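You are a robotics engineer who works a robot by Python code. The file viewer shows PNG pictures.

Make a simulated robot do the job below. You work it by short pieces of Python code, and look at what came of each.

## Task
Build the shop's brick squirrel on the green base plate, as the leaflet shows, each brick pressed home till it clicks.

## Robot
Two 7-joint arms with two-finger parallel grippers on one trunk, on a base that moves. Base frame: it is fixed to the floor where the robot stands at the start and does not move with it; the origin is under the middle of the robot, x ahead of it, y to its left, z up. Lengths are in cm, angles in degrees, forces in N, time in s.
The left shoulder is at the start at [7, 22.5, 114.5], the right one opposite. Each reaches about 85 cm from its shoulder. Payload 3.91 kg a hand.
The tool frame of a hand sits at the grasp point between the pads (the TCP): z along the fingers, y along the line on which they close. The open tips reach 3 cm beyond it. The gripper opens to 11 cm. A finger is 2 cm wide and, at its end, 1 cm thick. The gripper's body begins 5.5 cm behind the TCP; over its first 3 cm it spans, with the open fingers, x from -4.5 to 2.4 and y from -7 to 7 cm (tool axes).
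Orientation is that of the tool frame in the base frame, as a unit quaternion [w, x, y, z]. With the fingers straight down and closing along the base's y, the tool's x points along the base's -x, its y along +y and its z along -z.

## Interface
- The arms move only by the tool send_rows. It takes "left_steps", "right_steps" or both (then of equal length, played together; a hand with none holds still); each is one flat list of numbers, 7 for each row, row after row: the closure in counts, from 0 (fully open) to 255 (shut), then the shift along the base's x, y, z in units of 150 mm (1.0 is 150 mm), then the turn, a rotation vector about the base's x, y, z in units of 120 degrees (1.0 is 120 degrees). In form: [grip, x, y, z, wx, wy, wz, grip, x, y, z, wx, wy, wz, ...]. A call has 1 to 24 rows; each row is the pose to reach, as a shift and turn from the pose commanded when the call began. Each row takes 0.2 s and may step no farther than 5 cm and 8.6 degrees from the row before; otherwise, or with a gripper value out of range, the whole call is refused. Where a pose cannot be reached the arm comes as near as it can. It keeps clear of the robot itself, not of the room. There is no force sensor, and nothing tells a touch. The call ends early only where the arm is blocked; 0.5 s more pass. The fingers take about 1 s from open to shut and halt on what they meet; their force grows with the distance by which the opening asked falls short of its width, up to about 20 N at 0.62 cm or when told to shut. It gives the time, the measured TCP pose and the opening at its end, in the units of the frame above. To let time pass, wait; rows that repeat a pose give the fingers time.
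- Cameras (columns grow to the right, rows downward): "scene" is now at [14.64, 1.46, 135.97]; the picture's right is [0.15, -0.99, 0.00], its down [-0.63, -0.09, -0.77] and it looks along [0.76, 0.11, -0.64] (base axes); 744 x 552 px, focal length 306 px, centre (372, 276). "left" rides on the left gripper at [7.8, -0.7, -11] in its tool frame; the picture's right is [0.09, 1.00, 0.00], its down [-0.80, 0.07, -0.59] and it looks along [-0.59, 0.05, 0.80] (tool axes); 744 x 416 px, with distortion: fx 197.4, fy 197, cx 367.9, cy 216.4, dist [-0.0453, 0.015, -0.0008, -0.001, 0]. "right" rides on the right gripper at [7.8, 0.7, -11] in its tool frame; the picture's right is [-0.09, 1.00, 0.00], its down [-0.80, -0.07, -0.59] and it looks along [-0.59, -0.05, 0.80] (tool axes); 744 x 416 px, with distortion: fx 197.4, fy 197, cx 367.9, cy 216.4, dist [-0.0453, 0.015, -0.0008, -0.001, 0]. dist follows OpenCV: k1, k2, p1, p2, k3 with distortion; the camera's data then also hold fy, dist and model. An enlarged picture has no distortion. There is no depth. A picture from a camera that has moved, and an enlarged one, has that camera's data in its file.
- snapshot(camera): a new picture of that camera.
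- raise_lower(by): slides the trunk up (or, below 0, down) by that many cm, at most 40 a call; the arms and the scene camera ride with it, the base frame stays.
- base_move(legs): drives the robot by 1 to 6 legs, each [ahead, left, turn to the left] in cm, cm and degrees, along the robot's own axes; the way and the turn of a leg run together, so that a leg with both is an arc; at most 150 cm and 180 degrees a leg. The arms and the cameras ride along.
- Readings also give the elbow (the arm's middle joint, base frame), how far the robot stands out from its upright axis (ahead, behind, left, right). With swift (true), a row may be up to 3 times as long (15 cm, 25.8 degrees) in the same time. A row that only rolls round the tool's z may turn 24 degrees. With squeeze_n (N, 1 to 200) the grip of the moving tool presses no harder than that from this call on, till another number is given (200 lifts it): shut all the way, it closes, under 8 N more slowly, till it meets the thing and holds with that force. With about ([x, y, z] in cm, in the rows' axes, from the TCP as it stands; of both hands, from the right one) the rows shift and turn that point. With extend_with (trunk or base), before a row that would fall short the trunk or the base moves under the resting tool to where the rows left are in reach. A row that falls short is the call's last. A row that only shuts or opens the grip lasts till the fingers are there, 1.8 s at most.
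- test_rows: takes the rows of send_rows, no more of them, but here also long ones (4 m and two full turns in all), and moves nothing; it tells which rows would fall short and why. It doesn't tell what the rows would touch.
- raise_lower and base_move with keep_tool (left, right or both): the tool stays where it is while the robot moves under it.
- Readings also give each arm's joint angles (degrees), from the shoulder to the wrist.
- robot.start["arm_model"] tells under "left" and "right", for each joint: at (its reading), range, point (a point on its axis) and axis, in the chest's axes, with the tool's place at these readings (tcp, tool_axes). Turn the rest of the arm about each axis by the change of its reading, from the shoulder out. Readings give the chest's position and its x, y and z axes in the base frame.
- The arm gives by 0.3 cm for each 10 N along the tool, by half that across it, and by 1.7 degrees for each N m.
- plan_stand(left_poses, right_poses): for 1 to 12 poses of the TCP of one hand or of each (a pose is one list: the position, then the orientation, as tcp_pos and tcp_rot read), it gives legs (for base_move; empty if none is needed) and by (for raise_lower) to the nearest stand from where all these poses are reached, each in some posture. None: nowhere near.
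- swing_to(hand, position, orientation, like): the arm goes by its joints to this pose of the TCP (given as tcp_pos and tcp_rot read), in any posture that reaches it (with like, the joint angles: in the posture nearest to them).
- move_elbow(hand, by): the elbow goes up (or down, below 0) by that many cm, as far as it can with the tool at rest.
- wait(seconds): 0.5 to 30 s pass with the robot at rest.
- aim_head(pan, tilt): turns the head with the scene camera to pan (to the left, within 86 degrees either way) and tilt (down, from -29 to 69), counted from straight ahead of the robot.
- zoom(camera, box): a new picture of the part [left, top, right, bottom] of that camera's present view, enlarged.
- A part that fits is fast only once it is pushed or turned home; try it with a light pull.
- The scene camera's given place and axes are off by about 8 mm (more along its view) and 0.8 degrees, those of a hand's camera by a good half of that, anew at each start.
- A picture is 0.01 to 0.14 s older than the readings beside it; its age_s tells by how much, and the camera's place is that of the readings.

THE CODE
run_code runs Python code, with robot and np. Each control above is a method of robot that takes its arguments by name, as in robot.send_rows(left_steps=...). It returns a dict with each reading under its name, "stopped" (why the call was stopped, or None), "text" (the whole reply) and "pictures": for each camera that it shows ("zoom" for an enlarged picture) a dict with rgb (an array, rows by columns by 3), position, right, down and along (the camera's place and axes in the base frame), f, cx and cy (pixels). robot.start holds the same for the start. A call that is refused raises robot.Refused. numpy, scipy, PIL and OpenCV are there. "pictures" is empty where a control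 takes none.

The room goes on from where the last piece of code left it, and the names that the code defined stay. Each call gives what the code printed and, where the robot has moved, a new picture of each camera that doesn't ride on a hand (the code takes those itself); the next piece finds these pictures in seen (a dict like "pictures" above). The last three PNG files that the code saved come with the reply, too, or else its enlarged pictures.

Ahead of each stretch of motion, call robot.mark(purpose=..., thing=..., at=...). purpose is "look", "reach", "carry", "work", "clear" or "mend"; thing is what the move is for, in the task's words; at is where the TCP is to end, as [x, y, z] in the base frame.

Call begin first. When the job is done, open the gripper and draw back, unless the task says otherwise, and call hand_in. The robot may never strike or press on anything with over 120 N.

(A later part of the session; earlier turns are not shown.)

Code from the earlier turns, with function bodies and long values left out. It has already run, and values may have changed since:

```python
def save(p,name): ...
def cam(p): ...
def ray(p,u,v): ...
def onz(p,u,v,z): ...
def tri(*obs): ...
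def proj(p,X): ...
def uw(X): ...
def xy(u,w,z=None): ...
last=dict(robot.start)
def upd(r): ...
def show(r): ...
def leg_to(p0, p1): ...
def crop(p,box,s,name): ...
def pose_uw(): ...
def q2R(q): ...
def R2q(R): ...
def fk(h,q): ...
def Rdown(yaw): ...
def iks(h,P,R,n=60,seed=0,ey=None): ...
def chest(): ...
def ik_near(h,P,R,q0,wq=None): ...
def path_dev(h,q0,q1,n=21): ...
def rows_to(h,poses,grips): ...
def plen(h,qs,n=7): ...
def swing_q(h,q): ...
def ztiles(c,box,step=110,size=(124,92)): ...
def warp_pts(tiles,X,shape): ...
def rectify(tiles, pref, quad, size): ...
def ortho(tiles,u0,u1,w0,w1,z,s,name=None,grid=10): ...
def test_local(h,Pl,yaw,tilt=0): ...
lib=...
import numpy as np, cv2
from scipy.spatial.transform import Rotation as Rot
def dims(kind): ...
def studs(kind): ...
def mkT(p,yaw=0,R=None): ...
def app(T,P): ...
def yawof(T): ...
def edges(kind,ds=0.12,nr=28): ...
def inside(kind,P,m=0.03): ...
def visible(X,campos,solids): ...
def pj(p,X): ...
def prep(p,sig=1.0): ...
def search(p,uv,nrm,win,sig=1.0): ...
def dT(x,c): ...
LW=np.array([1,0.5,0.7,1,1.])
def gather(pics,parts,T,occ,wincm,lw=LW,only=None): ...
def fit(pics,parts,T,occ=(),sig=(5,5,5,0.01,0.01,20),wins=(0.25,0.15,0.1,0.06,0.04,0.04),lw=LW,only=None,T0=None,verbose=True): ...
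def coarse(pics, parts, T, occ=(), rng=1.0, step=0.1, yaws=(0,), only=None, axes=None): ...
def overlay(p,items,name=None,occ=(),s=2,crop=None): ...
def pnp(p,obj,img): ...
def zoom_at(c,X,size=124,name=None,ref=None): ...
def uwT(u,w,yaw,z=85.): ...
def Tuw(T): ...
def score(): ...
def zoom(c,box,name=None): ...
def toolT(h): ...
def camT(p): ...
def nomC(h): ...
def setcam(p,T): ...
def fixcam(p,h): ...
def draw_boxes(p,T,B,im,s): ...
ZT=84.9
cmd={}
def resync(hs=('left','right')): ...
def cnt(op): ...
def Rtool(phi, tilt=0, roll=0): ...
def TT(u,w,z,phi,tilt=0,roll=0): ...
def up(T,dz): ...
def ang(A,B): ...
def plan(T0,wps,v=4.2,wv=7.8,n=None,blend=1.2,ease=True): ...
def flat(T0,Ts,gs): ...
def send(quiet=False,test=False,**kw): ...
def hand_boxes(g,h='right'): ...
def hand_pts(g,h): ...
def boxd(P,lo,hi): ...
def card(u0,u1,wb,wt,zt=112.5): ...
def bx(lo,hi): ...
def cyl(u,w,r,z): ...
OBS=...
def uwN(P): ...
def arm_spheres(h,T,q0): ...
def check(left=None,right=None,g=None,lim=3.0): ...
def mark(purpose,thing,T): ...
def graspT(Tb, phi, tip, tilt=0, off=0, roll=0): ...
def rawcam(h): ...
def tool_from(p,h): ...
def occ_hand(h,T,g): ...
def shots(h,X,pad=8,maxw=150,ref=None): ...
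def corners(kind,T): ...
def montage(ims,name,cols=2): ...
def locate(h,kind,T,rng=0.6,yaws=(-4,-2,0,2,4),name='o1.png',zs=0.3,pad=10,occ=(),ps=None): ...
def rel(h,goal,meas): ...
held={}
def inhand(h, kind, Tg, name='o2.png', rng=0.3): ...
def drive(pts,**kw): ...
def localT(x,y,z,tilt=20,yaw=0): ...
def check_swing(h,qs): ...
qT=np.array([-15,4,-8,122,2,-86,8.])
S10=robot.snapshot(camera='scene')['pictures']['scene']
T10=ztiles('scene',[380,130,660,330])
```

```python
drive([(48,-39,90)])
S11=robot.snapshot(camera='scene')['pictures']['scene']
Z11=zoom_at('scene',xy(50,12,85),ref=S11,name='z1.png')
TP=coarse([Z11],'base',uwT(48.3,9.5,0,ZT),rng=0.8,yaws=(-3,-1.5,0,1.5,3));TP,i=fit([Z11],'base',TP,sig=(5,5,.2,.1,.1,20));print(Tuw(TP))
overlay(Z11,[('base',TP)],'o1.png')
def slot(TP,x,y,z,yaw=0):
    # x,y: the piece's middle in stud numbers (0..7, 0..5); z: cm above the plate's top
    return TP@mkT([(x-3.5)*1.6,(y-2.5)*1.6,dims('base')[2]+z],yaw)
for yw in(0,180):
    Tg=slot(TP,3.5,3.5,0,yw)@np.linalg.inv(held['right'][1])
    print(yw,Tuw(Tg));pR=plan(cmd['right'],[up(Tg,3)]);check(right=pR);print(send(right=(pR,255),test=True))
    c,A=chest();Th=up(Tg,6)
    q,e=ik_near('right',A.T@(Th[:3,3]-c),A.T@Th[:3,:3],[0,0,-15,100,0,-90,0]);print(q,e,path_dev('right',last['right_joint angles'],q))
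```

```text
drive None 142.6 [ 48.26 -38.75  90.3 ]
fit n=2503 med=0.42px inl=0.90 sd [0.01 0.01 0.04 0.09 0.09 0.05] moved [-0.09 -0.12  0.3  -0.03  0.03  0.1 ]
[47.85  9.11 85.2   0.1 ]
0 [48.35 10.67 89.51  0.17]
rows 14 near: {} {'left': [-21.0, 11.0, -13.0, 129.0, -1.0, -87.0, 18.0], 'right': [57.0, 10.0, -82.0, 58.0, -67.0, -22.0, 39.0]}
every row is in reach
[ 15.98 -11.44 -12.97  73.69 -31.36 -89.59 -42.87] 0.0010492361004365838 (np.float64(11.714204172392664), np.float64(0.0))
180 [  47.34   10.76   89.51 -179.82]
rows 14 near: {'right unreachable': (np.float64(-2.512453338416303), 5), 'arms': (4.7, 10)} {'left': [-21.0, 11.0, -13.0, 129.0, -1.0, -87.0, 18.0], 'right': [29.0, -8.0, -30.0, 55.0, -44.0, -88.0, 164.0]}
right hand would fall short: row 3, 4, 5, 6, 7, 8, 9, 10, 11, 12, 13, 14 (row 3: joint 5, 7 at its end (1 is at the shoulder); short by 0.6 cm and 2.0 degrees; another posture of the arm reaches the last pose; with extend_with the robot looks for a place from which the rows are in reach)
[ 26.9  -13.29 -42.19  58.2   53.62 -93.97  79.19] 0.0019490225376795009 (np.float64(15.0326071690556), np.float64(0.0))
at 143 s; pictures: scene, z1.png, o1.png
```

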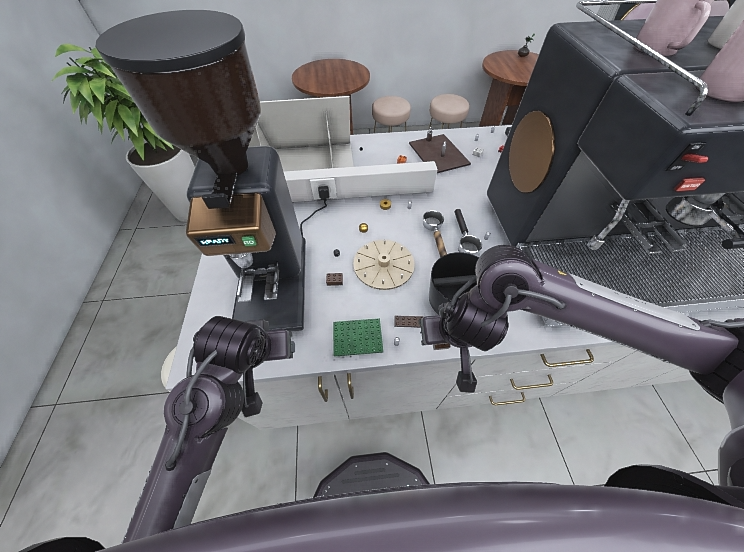

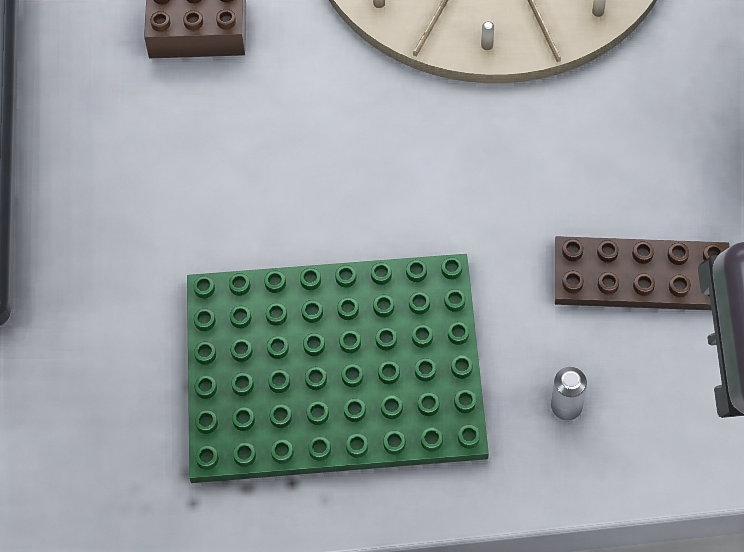

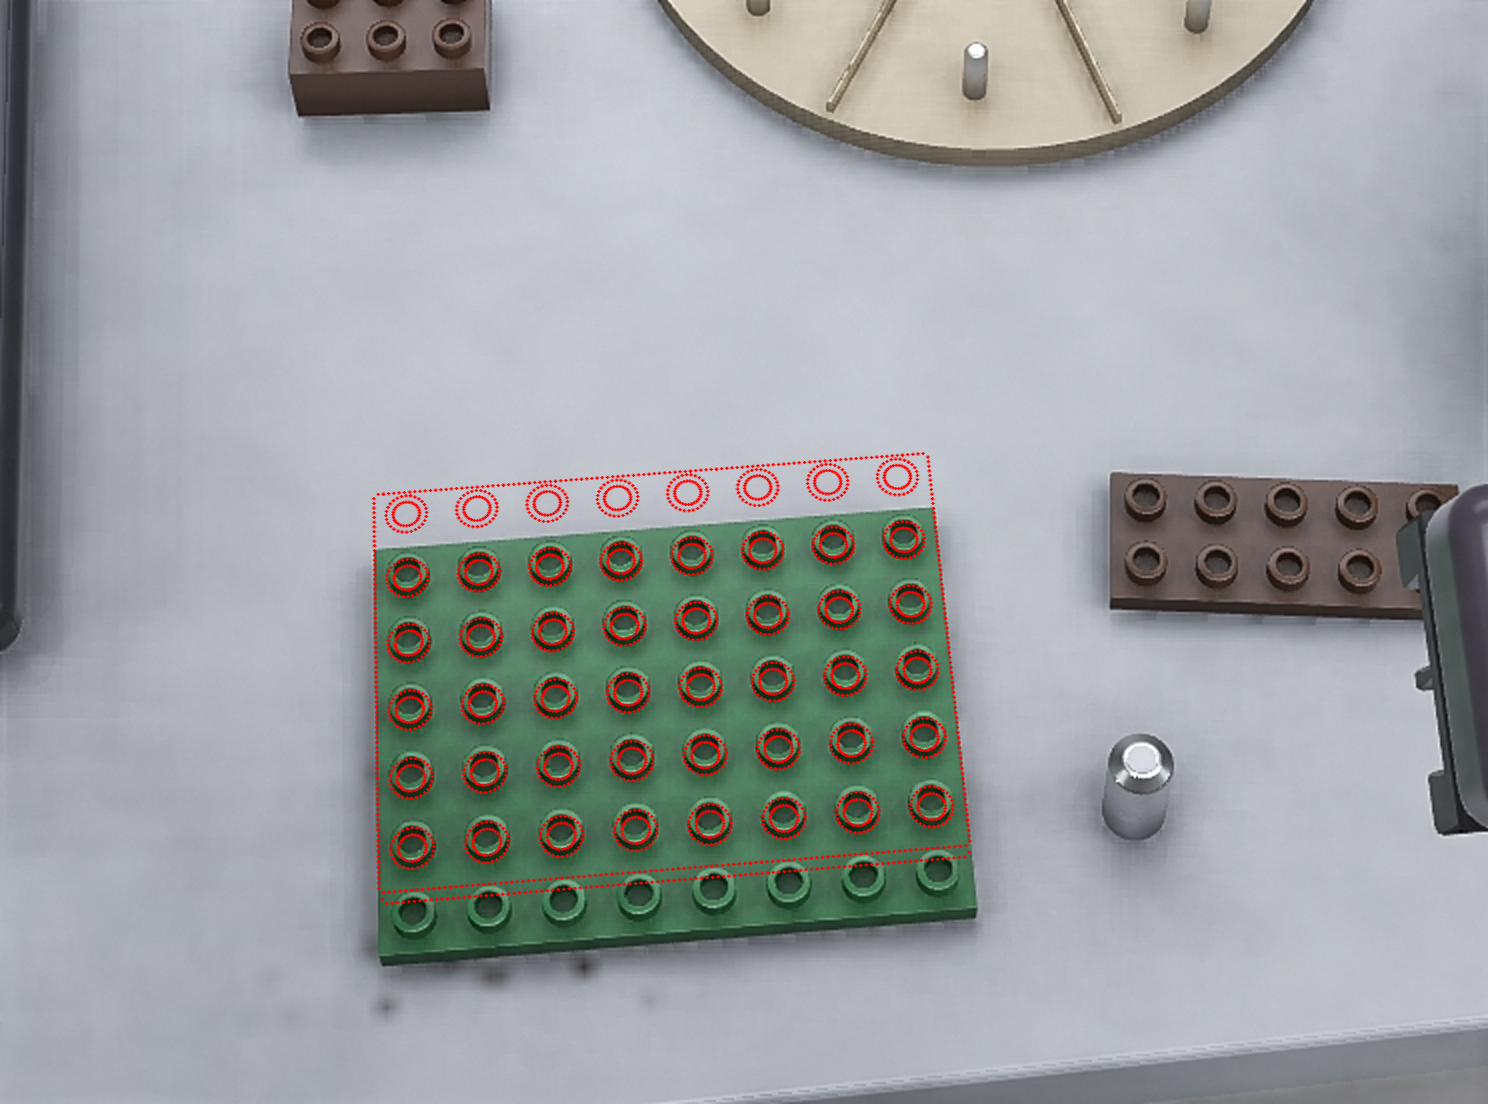

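```python
TP=coarse([Z11],'base',uwT(47.85,7.6,0,ZT),rng=0.6,yaws=(-1,0,1));TP,i=fit([Z11],'base',TP,sig=(5,5,.2,.1,.1,20));print(Tuw(TP))
overlay(Z11,[('base',TP)],'o1.png',s=1)
TP[2,3]=ZT
Tg=slot(TP,3.5,3.5,0,0)@np.linalg.inv(held['right'][1])
c,A=chest();Th=up(Tg,8)
q,e=ik_near('right',A.T@(Th[:3,3]-c),A.T@Th[:3,:3],[5,0,-25,90,-10,-90,-50]);print(q,e)
check_swing('right',[np.array(last['right_joint angles']),q])
mark('carry','brown 2x4 brick (step 2)',Tg)
try:
    r=upd(robot.swing_to(hand='right',position=Th[:3,3].tolist(),orientation=R2q(Th[:3,:3]),like=q.tolist()));print(r['stopped'],last['right_joint angles']);resync(['right'])
except robot.Refused as ex: print(ex)
```

```text
fit n=3058 med=0.44px inl=0.90 sd [0.01 0.01 0.04 0.08 0.08 0.04] moved [-0.09 -0.08  0.35 -0.03  0.03  0.08]
[47.85  7.48 85.25  0.08]
[ 11.02 -11.93 -16.69  82.03 -13.32 -93.54 -57.88] 0.00041372458729792007
dev (np.float64(11.676830489884964), np.float64(0.0))
[ 65.05  -0.69 104.36] [ 0.25  0.23 -0.94] obs 9.7 other 23.3
[ 59.58   3.84 105.44] [ 0.26  0.37 -0.89] obs 10.1 other 18.1
[ 55.48   7.89 106.83] [ 0.29  0.46 -0.84] obs 11.8 other 14.9
[ 52.86  11.31 107.87] [ 0.32  0.49 -0.81] obs 13.0 other 13.7
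[ 51.54  13.86 107.96] [ 0.34  0.47 -0.81] obs 13.1 other 13.3
[ 51.06  15.2  106.76] [ 0.33  0.41 -0.85] obs 12.8 other 13.3
[ 50.78  14.98 104.26] [ 0.26  0.32 -0.91] obs 12.2 other 13.1
[ 50.06  12.94 100.84] [ 0.12  0.21 -0.97] obs 10.7 other 12.5
[48.35  9.04 97.21] [-0.09  0.1  -0.99] obs 9.4 other 10.8
it found no way there; nothing moved
at 143 s; pictures: scene, o1.png
```

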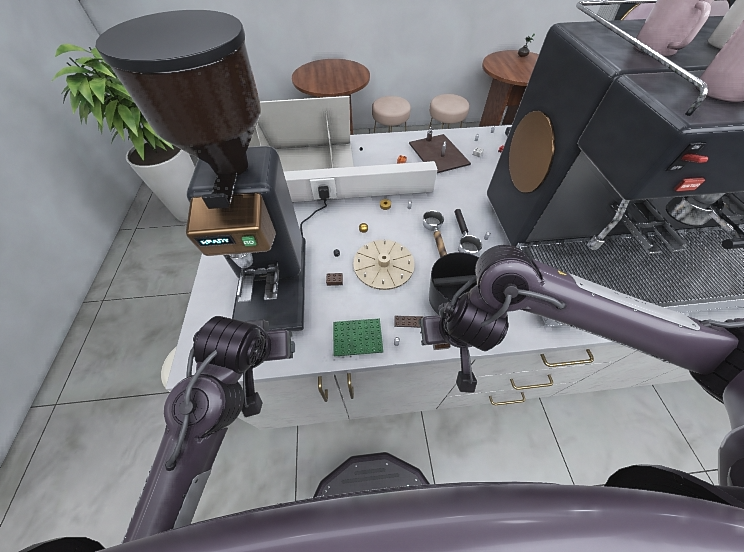

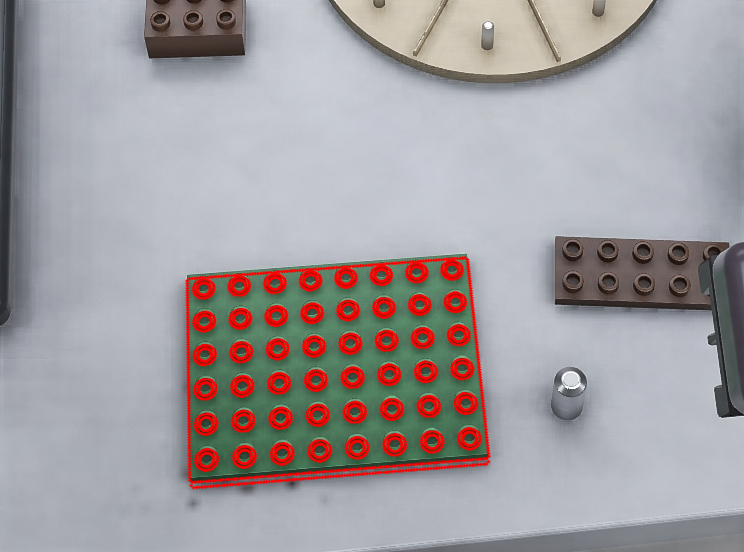

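```python
lib=lib.replace("def search(p,uv,nrm,win,sig=1.0):","def search(p,uv,nrm,win,sig=1.0,pol=None):")
lib=lib.replace("g=np.linalg.norm(pr[:,2:]-pr[:,:-2],axis=-1);s=s[1:-1]","dd=pr[:,2:]-pr[:,:-2];g=np.linalg.norm(dd,axis=-1);s=s[1:-1]\n    if pol is not None: g=g*(pol[:,None]*dd.sum(-1)>=0)")
lib=lib.replace("off,st=search(p,uv[ok],nrm,win,1.0 if win<8 else 2.0)","""Tw=Tn[ok]@T[:3,:3].T;rad=np.cross(Tw,T[:3,2])
        pol=np.sign(((pj(p,X[ok]+0.01*rad)-uv[ok])*nrm).sum(1))*((L[ok]==4)*1.-(L[ok]==3))
        off,st=search(p,uv[ok],nrm,win,1.0 if win<8 else 2.0,pol)""")
lib=lib.replace("scale=scale,L=L[ok],off=off)","scale=scale,L=L[ok],off=off,pol=pol)")
lib=lib.replace("S+=np.sqrt(np.linalg.norm(o['gx'][v,u]*n[None,:,:1]+o['gy'][v,u]*n[None,:,1:],axis=-1)).sum(1)","""dd=o['gx'][v,u]*n[None,:,:1]+o['gy'][v,u]*n[None,:,1:];pl=o['pol'][o['sub']][None]
            S+=(np.sqrt(np.linalg.norm(dd,axis=-1))*np.where(pl*dd.sum(-1)>=0,1,-0.5)).sum(1)""")
lib=lib.replace("G=dict(p=1.6,h=1.92,ph=0.64,sh=0.36,ro=0.47,ri=0.31,gap=0.01)","G=dict(p=1.6,h=1.92,ph=0.64,sh=0.425,ro=0.46,ri=0.30,gap=0.028)")
open('lib.py','w').write(lib);exec(lib)
TP=coarse([Z11],'base',uwT(47.85,7.6,0,ZT),rng=0.6,step=0.06,yaws=(-1,0,1));TP,i=fit([Z11],'base',TP,sig=(5,5,.2,.1,.1,20),wins=(.12,.08,.06));print(Tuw(TP))
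TP[2,3]=ZT
Tg=slot(TP,3.5,3.5,0,0)@np.linalg.inv(held['right'][1])
pR=plan(cmd['right'],[up(Tg,6),up(Tg,1.8)]);check(right=pR)
send(right=(pR,255));print(last['right_joint angles'])
ref=rawcam('right');ps=shots('right',corners('base',TP),ref=ref,maxw=200,pad=8)
montage([overlay(p,[('base',TP),('b24',tool_from(p,'right')@held['right'][1])],s=1) for p in ps],'o1.png')
```

```text
fit n=3143 med=0.23px inl=1.00 sd [0.01 0.01 0.04 0.08 0.08 0.04] moved [-0.14 -0.14  0.4   0.   -0.04  0.09]
[47.85  7.65 85.3   0.09]
rows 15 near: {} {'left': [-21.0, 11.0, -13.0, 129.0, -1.0, -87.0, 18.0], 'right': [54.0, 11.0, -81.0, 59.0, -66.0, -24.0, 39.0]}
right t 146.5 tcp [48.43  9.13 91.11] read-cmd [ 0.08 -0.08  0.09] ang 0.10 open 3.11
[56.9, 11.4, -86.0, 61.3, -64.4, -21.1, 41.8]
at 147 s; pictures: scene, o1.png
```

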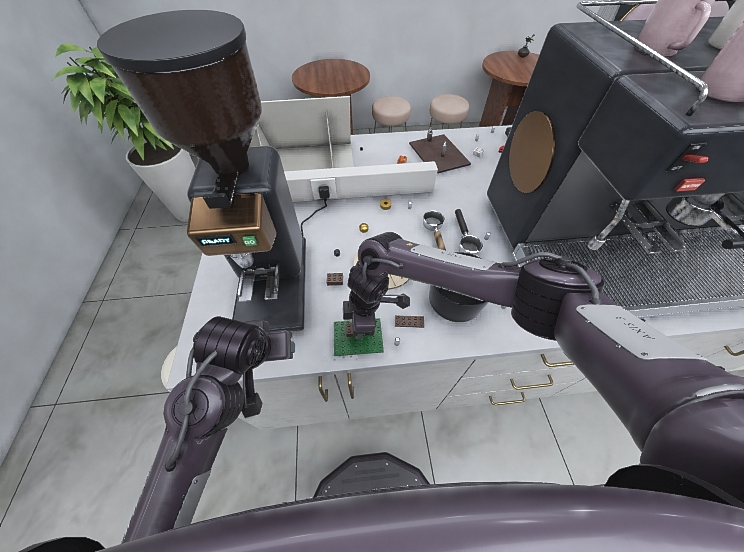

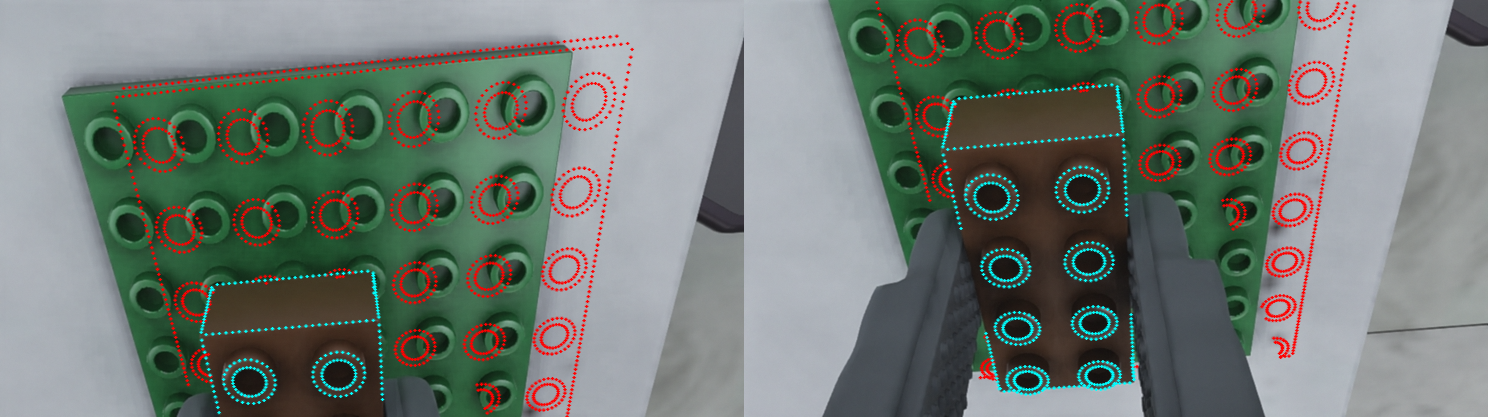

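```python
MODEL=[('base',np.eye(4))]
def slotL(x,y,z,yaw=0): return slot(np.eye(4),x,y,z,yaw)
def measure(h,TP,Sl,rng=0,name='o1.png',only=None,span=None,hsig=(.3,.1,.3,1,1,1),msig=(2,2,.4,.5,.5,5),hrng=0,wins=(.12,.08,.05,.04,.04)):
    kind,Tn=held[h];ref=rawcam(h);Tt=tool_from(ref,h)
    X=np.concatenate([corners(kind,Tt@Tn)]+[corners(k,TP@Tl) for j,(k,Tl) in enumerate(MODEL) if only is None or j in only])
    ps=shots(h,X,ref=ref,maxw=170,pad=5)
    Tb=Tt@Tn
    mo=[(k,TP@Tl) for k,Tl in MODEL]
    if hrng: Tb=coarse(ps,kind,Tb,occ=mo,rng=hrng,step=0.05)
    Tb,ib=fit(ps,kind,Tb,occ=mo,sig=hsig,wins=wins,verbose=False)
    occ=[(kind,Tb)]
    if rng: TP=coarse(ps,MODEL,TP,occ=occ,rng=rng,step=0.07,yaws=(-1.5,0,1.5),only=only)
    TP,ip=fit(ps,MODEL,TP,occ=occ,sig=msig,wins=wins,only=only,verbose=False)
    Tn2=np.linalg.inv(Tt)@Tb;D=Tn2@np.linalg.inv(Tn);held[h]=(kind,Tn2)
    E=np.linalg.inv(TP@Sl)@Tb;Rl=Sl[:3,:3]
    e=Rl@E[:3,3];er=Rl@np.degrees(Rot.from_matrix(E[:3,:3]).as_rotvec())
    print('held inl %.2f n %d slip'%(ib['inl'],ib['n']),Tn2[:3,3]-Tn[:3,3],np.degrees(Rot.from_matrix(D[:3,:3]).as_rotvec()),'| model inl %.2f n %d'%(ip['inl'],ip['n']),Tuw(TP),'tilt',np.degrees(TP[:2,2]))
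    print('   piece off its place (plate axes):',np.round(e,3).tolist(),'rot',er)
    if name: montage([overlay(p,[(MODEL,TP),(kind,Tb)],s=1) for p in ps],name)
    M=dict(TP=TP,Tb=Tb,Tt=Tt,e=e,er=er,ps=ps,Sl=Sl,h=h,cmd=cmd[h].copy(),ib=ib,ip=ip);return M
def aim(M,off=(0,0,0),rot=True):
    # commanded tool pose that puts the piece at its place plus 'off' (plate axes)
    goal=M['TP']@mkT(off)@M['Sl'];T=M['cmd'].copy();R=goal[:3,:3]@M['Tb'][:3,:3].T if rot else np.eye(3)
    T[:3,3]+=goal[:3,3]+R@(M['Tt'][:3,3]-M['Tb'][:3,3])-M['Tt'][:3,3];T[:3,:3]=R@T[:3,:3];return T
TP=uwT(47.75,8.75,0.1,ZT)
Sl=slotL(3.5,3.5,0,0)
M=measure('right',TP,Sl,rng=0.5)
```

```text
held inl 0.88 n 716 slip [ 0.02 -0.   -0.02] [ 0.03  0.18 -0.05] | model inl 0.97 n 1864 [47.84  8.75 84.67 -0.85] tilt [0.02 0.05]
   piece off its place (plate axes): [0.271, -0.979, 2.074] rot [ 0.02 -0.25  0.95]
at 147 s; pictures: o1.png
```

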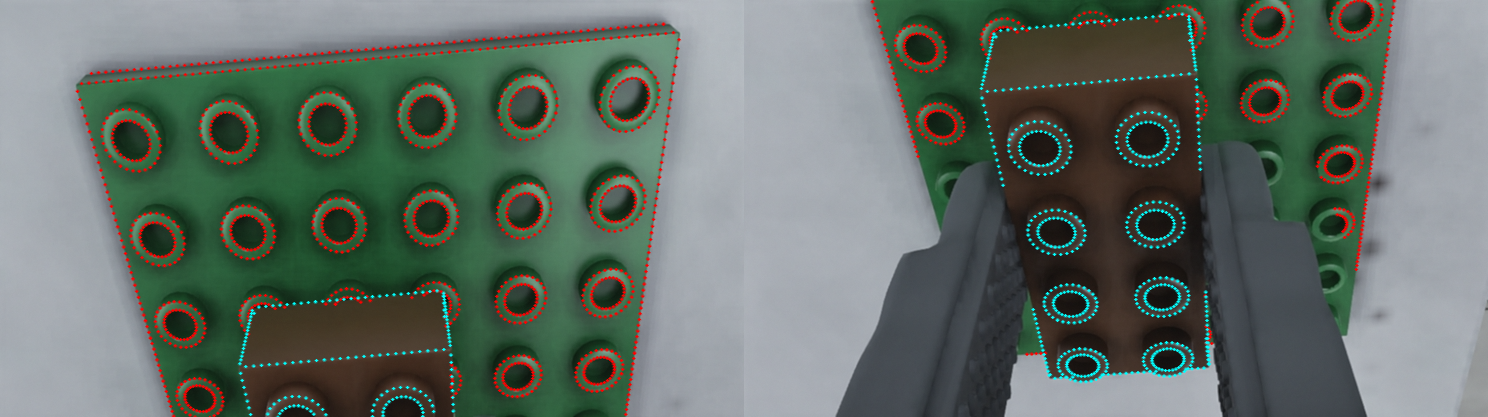

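```python
def go(h,T,v=2.0,g=None,n=None,quiet=False,via=()):
    p=plan(cmd[h],list(via)+[T],v=v,n=n);return send(quiet=quiet,**{h:(p,g)})
go('right',aim(M,(0,0,0.75)))
M=measure('right',M['TP'],Sl)
```

```text
right t 147.6 tcp [48.17 10.09 89.8 ] read-cmd [ 0.05 -0.09  0.11] ang 0.39 open 3.11
held inl 0.94 n 702 slip [ 0.03  0.   -0.05] [ 0.05 -0.03  0.06] | model inl 0.96 n 1956 [47.91  8.69 84.65 -0.8 ] tilt [0.11 0.07]
   piece off its place (plate axes): [0.005, 0.016, 0.811] rot [0.47 0.12 0.07]
at 148 s; pictures: scene, o1.png
```

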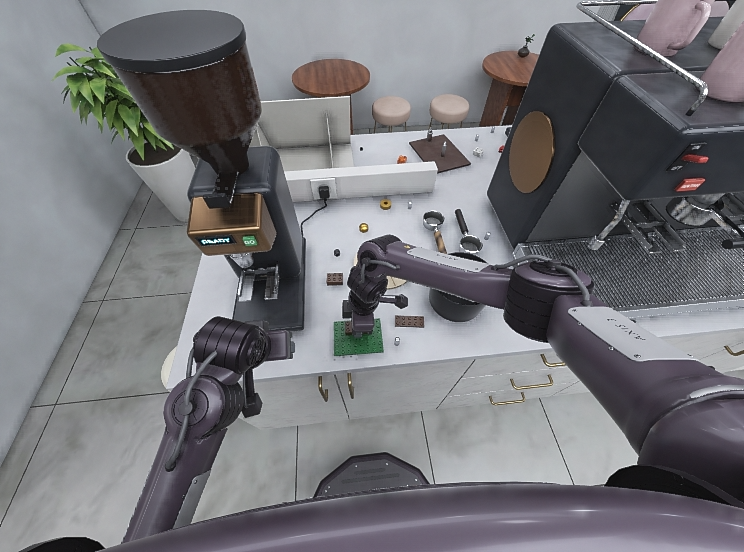

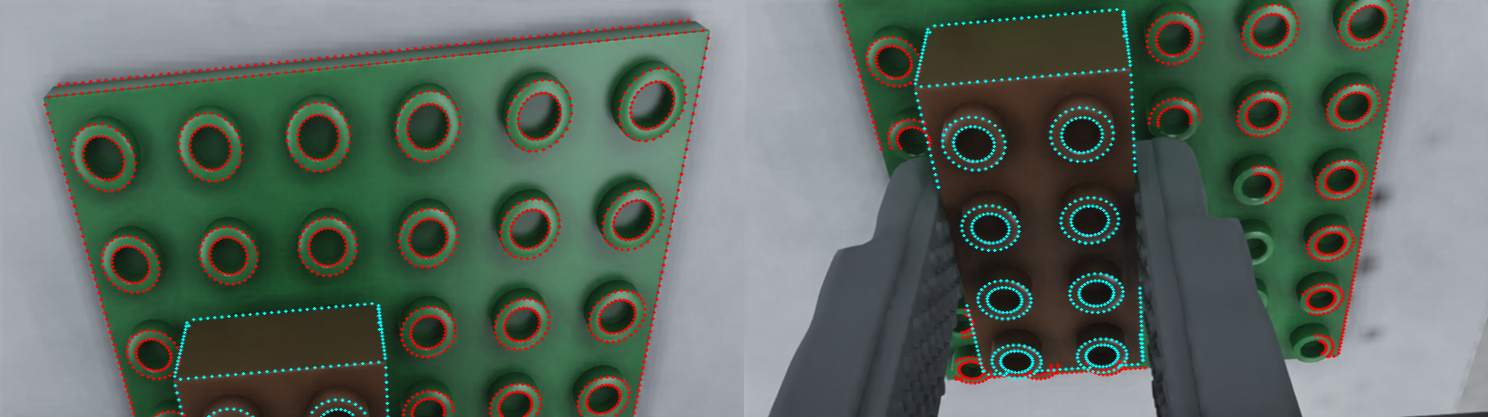

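```python
mark('work','press the brown 2x4 brick home',aim(M))
M0=M
go('right',aim(M0,(0,0,0.0)),n=3)
M=measure('right',M['TP'],Sl)
```

```text
right t 148.4 tcp [48.21 10.26 89.35] read-cmd [0.11 0.07 0.47] ang 0.43 open 3.11
held inl 0.94 n 1400 slip [-0. -0.  0.] [ 0.01  0.1  -0.01] | model inl 0.96 n 3905 [47.91  8.62 84.69 -0.88] tilt [0.16 0.06]
   piece off its place (plate axes): [-0.051, 0.095, 0.434] rot [-0.06  0.05  0.05]
at 148 s; pictures: scene, o1.png
```

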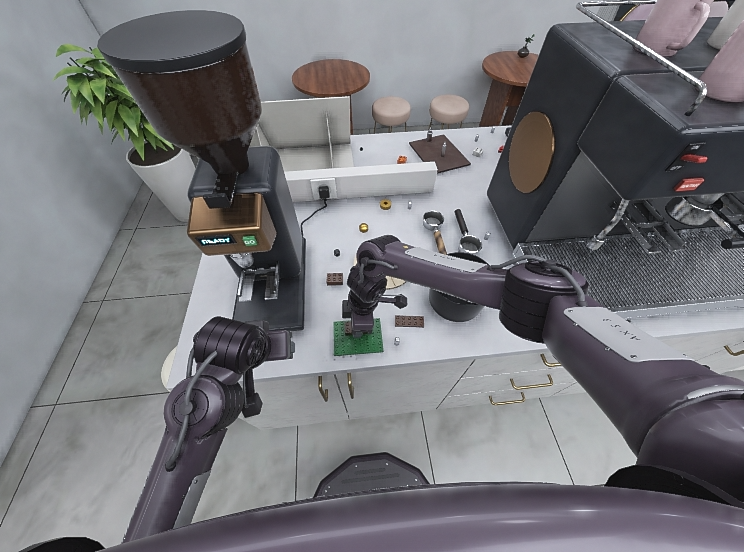

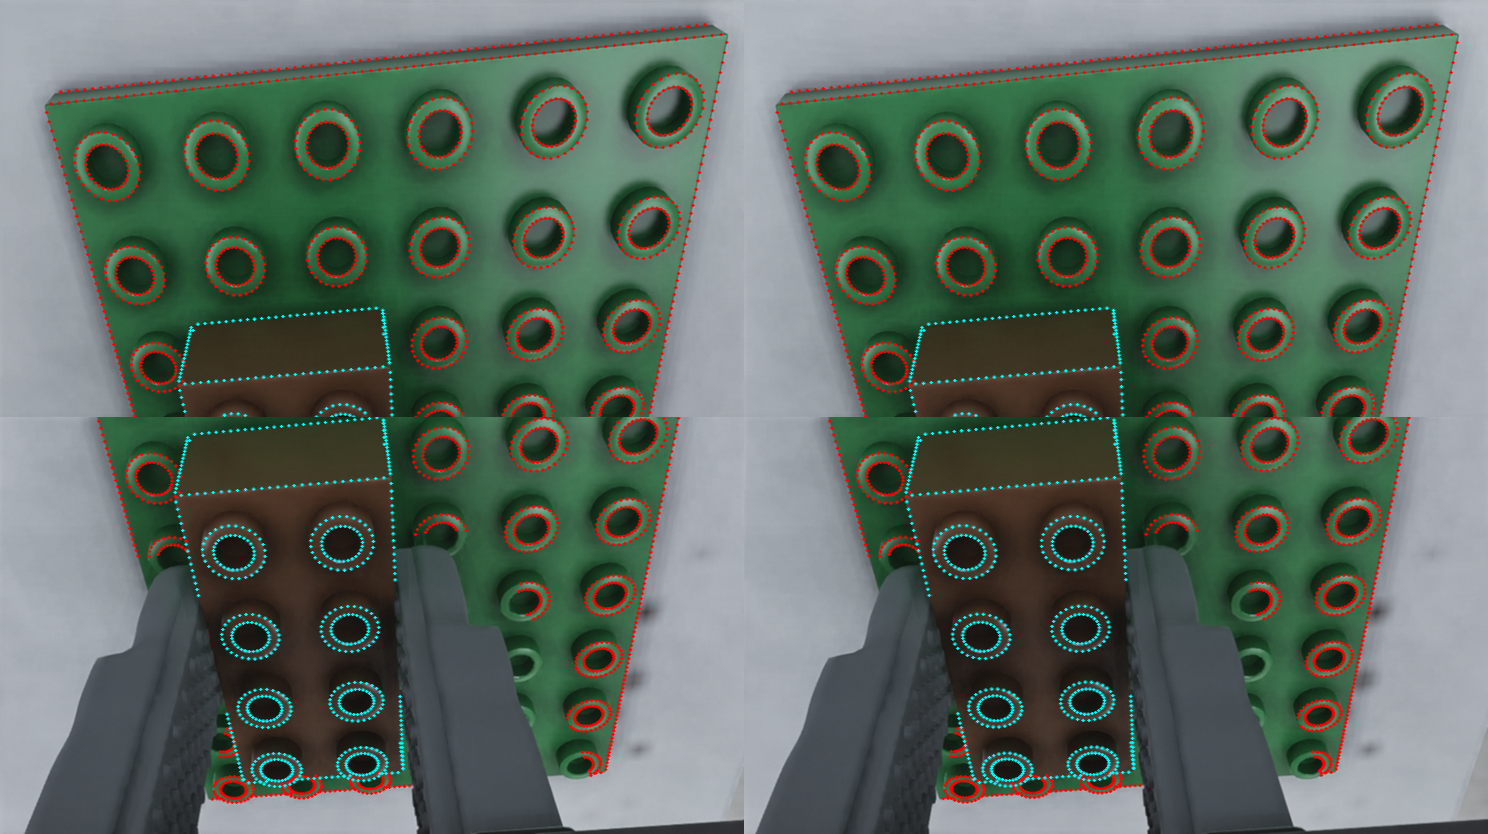

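```python
def shift(h,M,d):
    T=cmd[h].copy();T[:3,3]+=M['TP'][:3,:3]@np.array(d,float);return T
go('right',shift('right',M,(-M['e'][0],-M['e'][1],0.42)),n=2)
M=measure('right',M['TP'],Sl,name=None)
```

```text
right t 149.1 tcp [48.2  10.13 89.55] read-cmd [0.05 0.03 0.25] ang 0.54 open 3.11
held inl 0.94 n 1409 slip [-0.   -0.    0.01] [-0.02  0.01  0.  ] | model inl 0.61 n 2650 [47.8   8.53 84.75 -0.76] tilt [1.09 0.63]
   piece off its place (plate axes): [-0.104, -0.134, 0.53] rot [ 0.98 -0.1   0.04]
at 149 s; pictures: scene, 258_zoom.png, 259_zoom.png, 260_zoom.png
```

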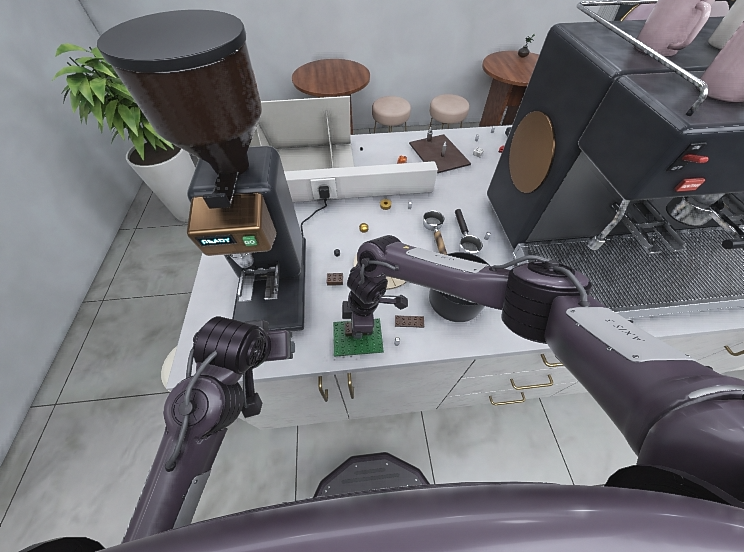

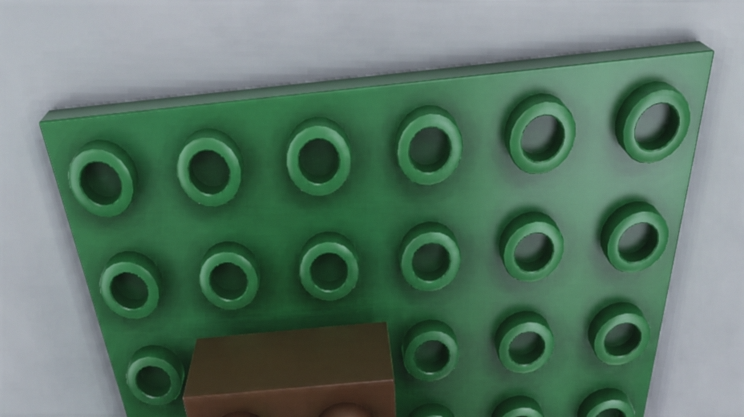

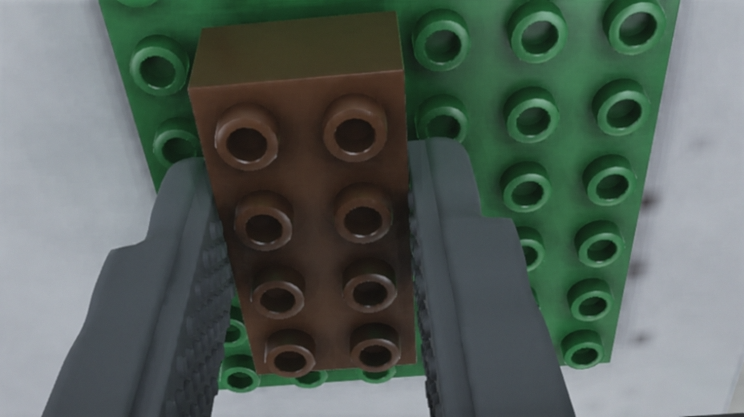

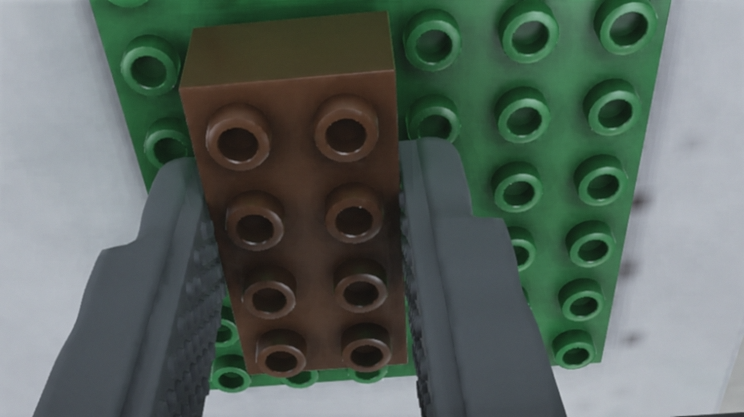

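```python
def quality(i):
    return i['inl']
def rfit(ps,parts,T,occ=(),sig=(2,2,.4,.5,.5,5),rng=0.3,yaws=(0,),only=None,good=0.9,dzs=(0,0.2,-0.2,0.4,-0.4),lw=LW):
    best=None
    for dz in dzs:
        T1=coarse(ps,parts,up(T,dz),occ=occ,rng=rng,step=max(0.05,rng/8),yaws=yaws,only=only) if rng else up(T,dz)
        T0=T.copy();T0[:2,3]=T1[:2,3];T0[:3,:3]=T1[:3,:3]
        T2,i=fit(ps,parts,T1,occ=occ,sig=sig,wins=(.14,.1,.07,.05,.04,.04),only=only,verbose=False,T0=T0,lw=lw)
        if i is None: continue
        if best is None or i['inl']>best[1]['inl']: best=(T2,i)
        if best[1]['inl']>good: break
    return best
def level(T): return mkT(T[:3,3],yawof(T))
def measure(h,TP,Sl,rng=0.3,name='o1.png',only=None,hsig=(.3,.1,.3,1,1,1),msig=(2,2,.4,.5,.5,5),hrng=0,yaws=(0,)):
    kind,Tn=held[h];ref=rawcam(h);Tt=tool_from(ref,h);TP=level(TP)
    X=np.concatenate([corners(kind,Tt@Tn)]+[corners(k,TP@Tl) for j,(k,Tl) in enumerate(MODEL) if only is None or j in only])
    ps=shots(h,X,ref=ref,maxw=178,pad=4)
    mo=[(k,TP@Tl) for k,Tl in MODEL]
    Tb,ib=rfit(ps,kind,Tt@Tn,occ=mo,sig=hsig,rng=hrng,good=0.8,dzs=(0,0.12,0.25))
    TP,ip=rfit(ps,MODEL,TP,occ=[(kind,Tb)],sig=msig,rng=rng,only=only,yaws=yaws,good=0.85)
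    Tn2=np.linalg.inv(Tt)@Tb;D=Tn2@np.linalg.inv(Tn);held[h]=(kind,Tn2)
    E=np.linalg.inv(TP@Sl)@Tb;Rl=Sl[:3,:3]
    e=Rl@E[:3,3];er=Rl@np.degrees(Rot.from_matrix(E[:3,:3]).as_rotvec())
    print('held inl %.2f n %d slip'%(ib['inl'],ib['n']),Tn2[:3,3]-Tn[:3,3],np.degrees(Rot.from_matrix(D[:3,:3]).as_rotvec()),'| model inl %.2f n %d'%(ip['inl'],ip['n']),Tuw(TP),'tilt',np.degrees(TP[:2,2]))
    print('   piece off its place (plate axes):',np.round(e,3).tolist(),'rot',er)
    if name: montage([overlay(p,[(MODEL,TP),(kind,Tb)],s=1) for p in ps],name)
    M=dict(TP=TP,Tb=Tb,Tt=Tt,e=e,er=er,ps=ps,Sl=Sl,h=h,cmd=cmd[h].copy(),ib=ib,ip=ip);return M
M=measure('right',M0['TP'],Sl)
```

```text
held inl 0.95 n 735 slip [ 0.    0.   -0.01] [-0.01 -0.    0.01] | model inl 0.97 n 2031 [47.71  8.51 84.73 -0.66] tilt [0.17 0.06]
   piece off its place (plate axes): [0.003, -0.09, 0.534] rot [-0.09  0.08 -0.07]
at 149 s; pictures: o1.png
```

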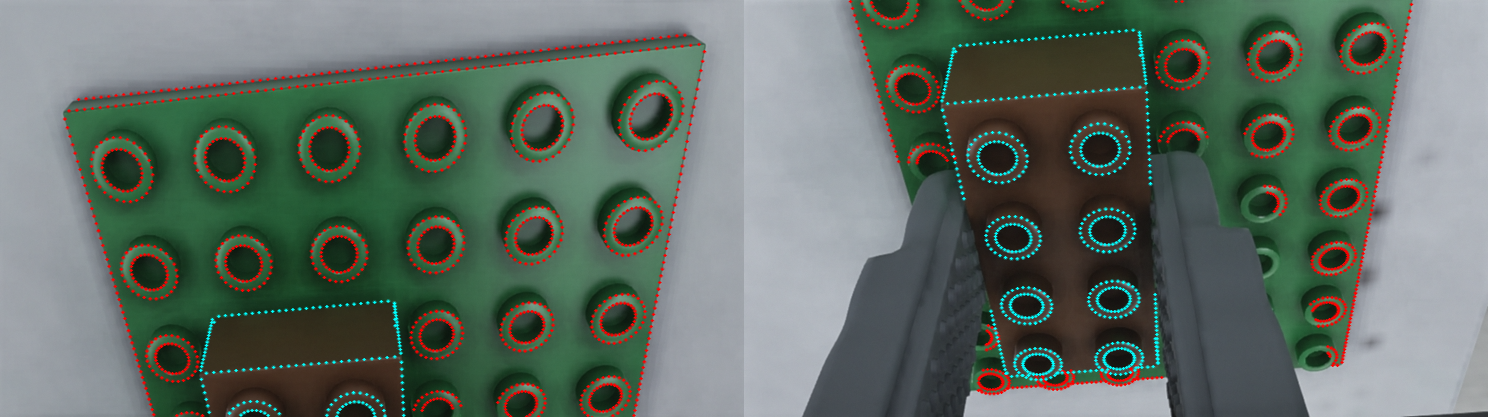

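```python
go('right',shift('right',M,(-M['e'][0],-M['e'][1],-0.25)),n=3)
M=measure('right',M['TP'],Sl,name='o1.png')
```

```text
right t 150.0 tcp [48.29 10.21 89.33] read-cmd [0.14 0.03 0.28] ang 0.36 open 3.11
held inl 0.96 n 807 slip [-0.   -0.    0.01] [ 0.   -0.06 -0.05] | model inl 0.96 n 2098 [47.89  8.61 84.68 -0.63] tilt [0.04 0.11]
   piece off its place (plate axes): [0.003, -0.001, 0.351] rot [-0.23 -0.13 -0.01]
at 150 s; pictures: scene, o1.png
```

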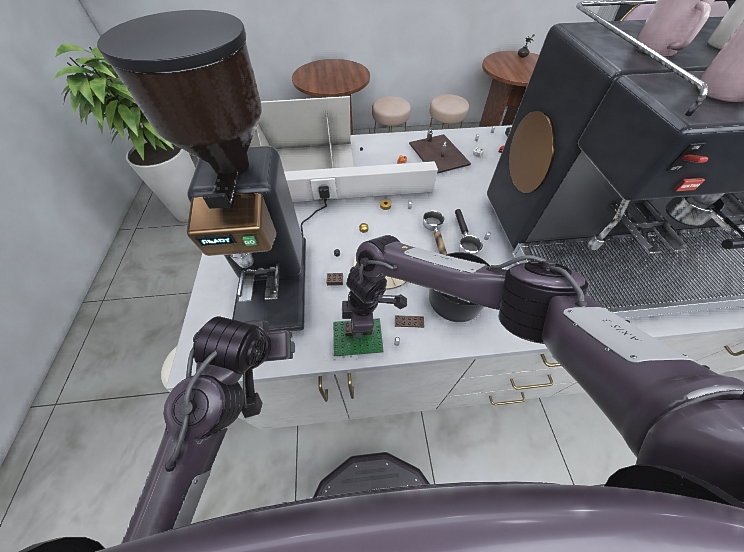

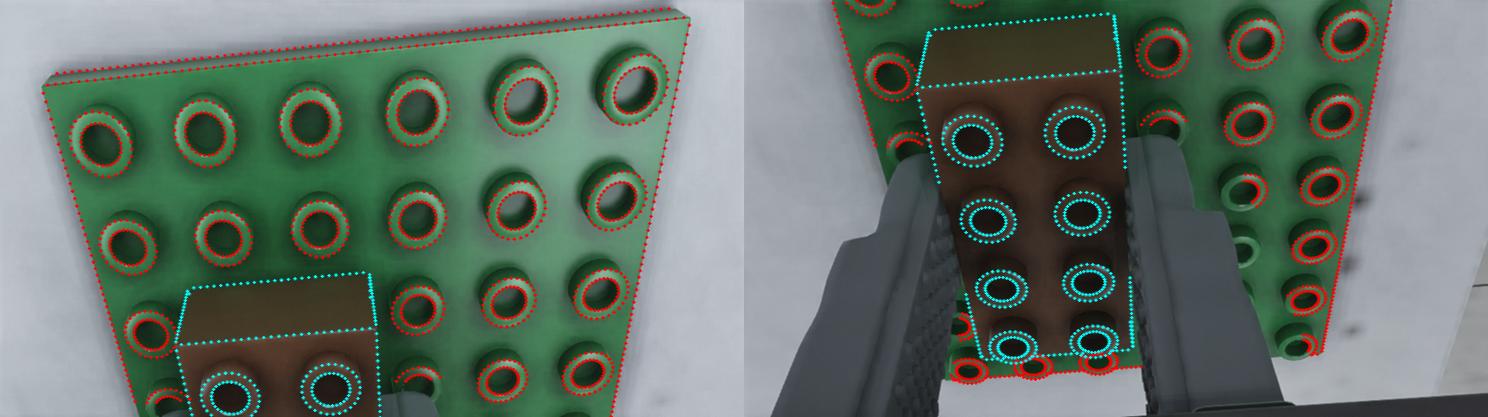

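```python
go('right',shift('right',M,(0,0,-0.9)),n=3)
M=measure('right',M['TP'],Sl,name='o1.png')
```

```text
right t 150.8 tcp [48.05 10.09 89.12] read-cmd [-0.1  -0.1   0.97] ang 0.38 open 3.11
held inl 0.94 n 750 slip [ 0.  0. -0.] [0.02 0.03 0.03] | model inl 0.97 n 2036 [47.73  8.59 84.68 -0.72] tilt [ 0.02 -0.08]
   piece off its place (plate axes): [0.006, 0.002, 0.192] rot [-0.29 -0.15  0.02]
at 151 s; pictures: scene, o1.png
```

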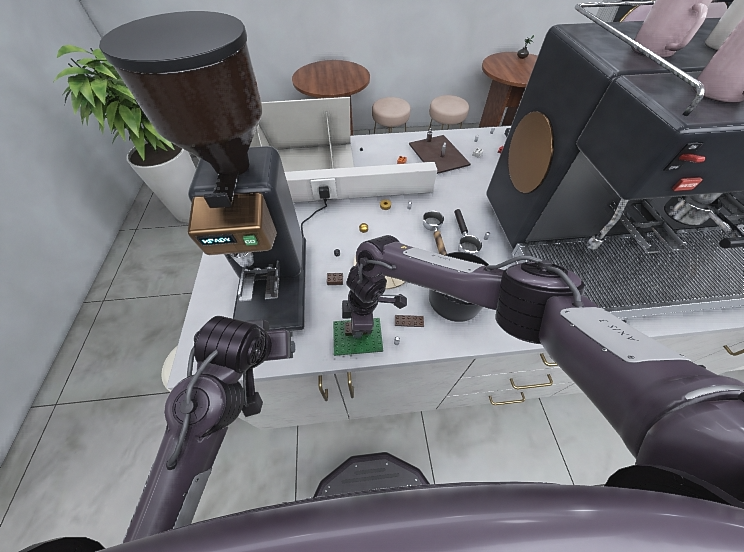

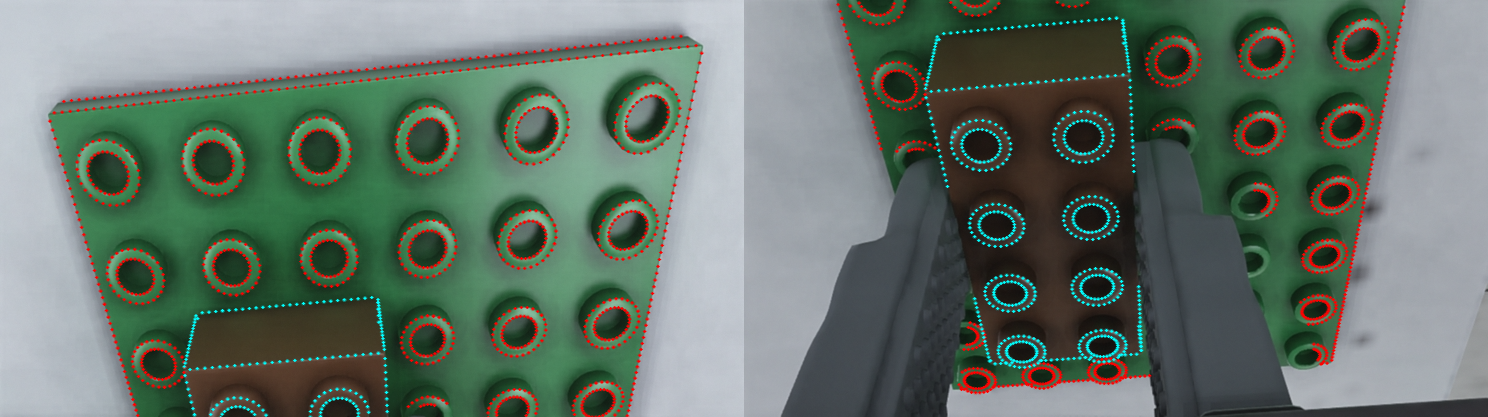

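```python
go('right',shift('right',M,(0,0,-0.5)),n=2)
M=measure('right',M['TP'],Sl,name='o1.png')
```

```text
right t 151.4 tcp [48.05 10.08 89.12] read-cmd [-0.1  -0.11  1.47] ang 0.36 open 3.11
held inl 0.95 n 789 slip [-0.  0.  0.] [-0.01 -0.06 -0.02] | model inl 0.97 n 2088 [47.73  8.59 84.68 -0.7 ] tilt [ 0.11 -0.03]
   piece off its place (plate axes): [0.002, 0.003, 0.186] rot [-0.11 -0.13  0.02]
at 151 s; pictures: scene, o1.png
```

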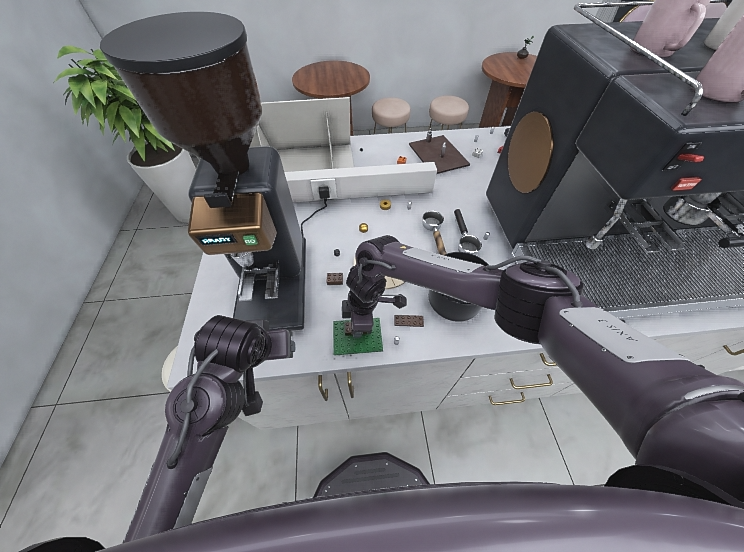

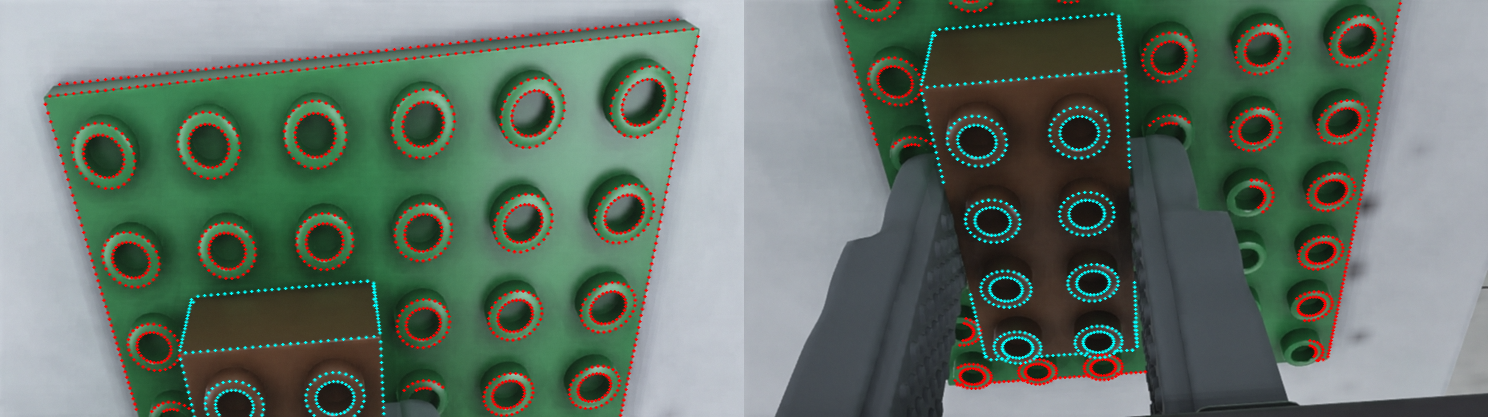

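```python
X=M['Tb'][:3,3]
Zs=zoom_at('scene',X,size=100);Zl=zoom_at('left',X,size=90)
print(uw(Zl['position']))
montage([cv2.resize(cv2.convertScaleAbs(Zs['rgb'][150:420,200:560],alpha=1.5),None,fx=3,fy=3,interpolation=cv2.INTER_CUBIC)],'z1.png')
montage([cv2.resize(cv2.convertScaleAbs(Zl['rgb'],alpha=1.5),None,fx=2,fy=2,interpolation=cv2.INTER_CUBIC)],'z2.png')
```

```text
[ 31.73 -11.91 112.16]
at 151 s; pictures: z1.png, z2.png
```

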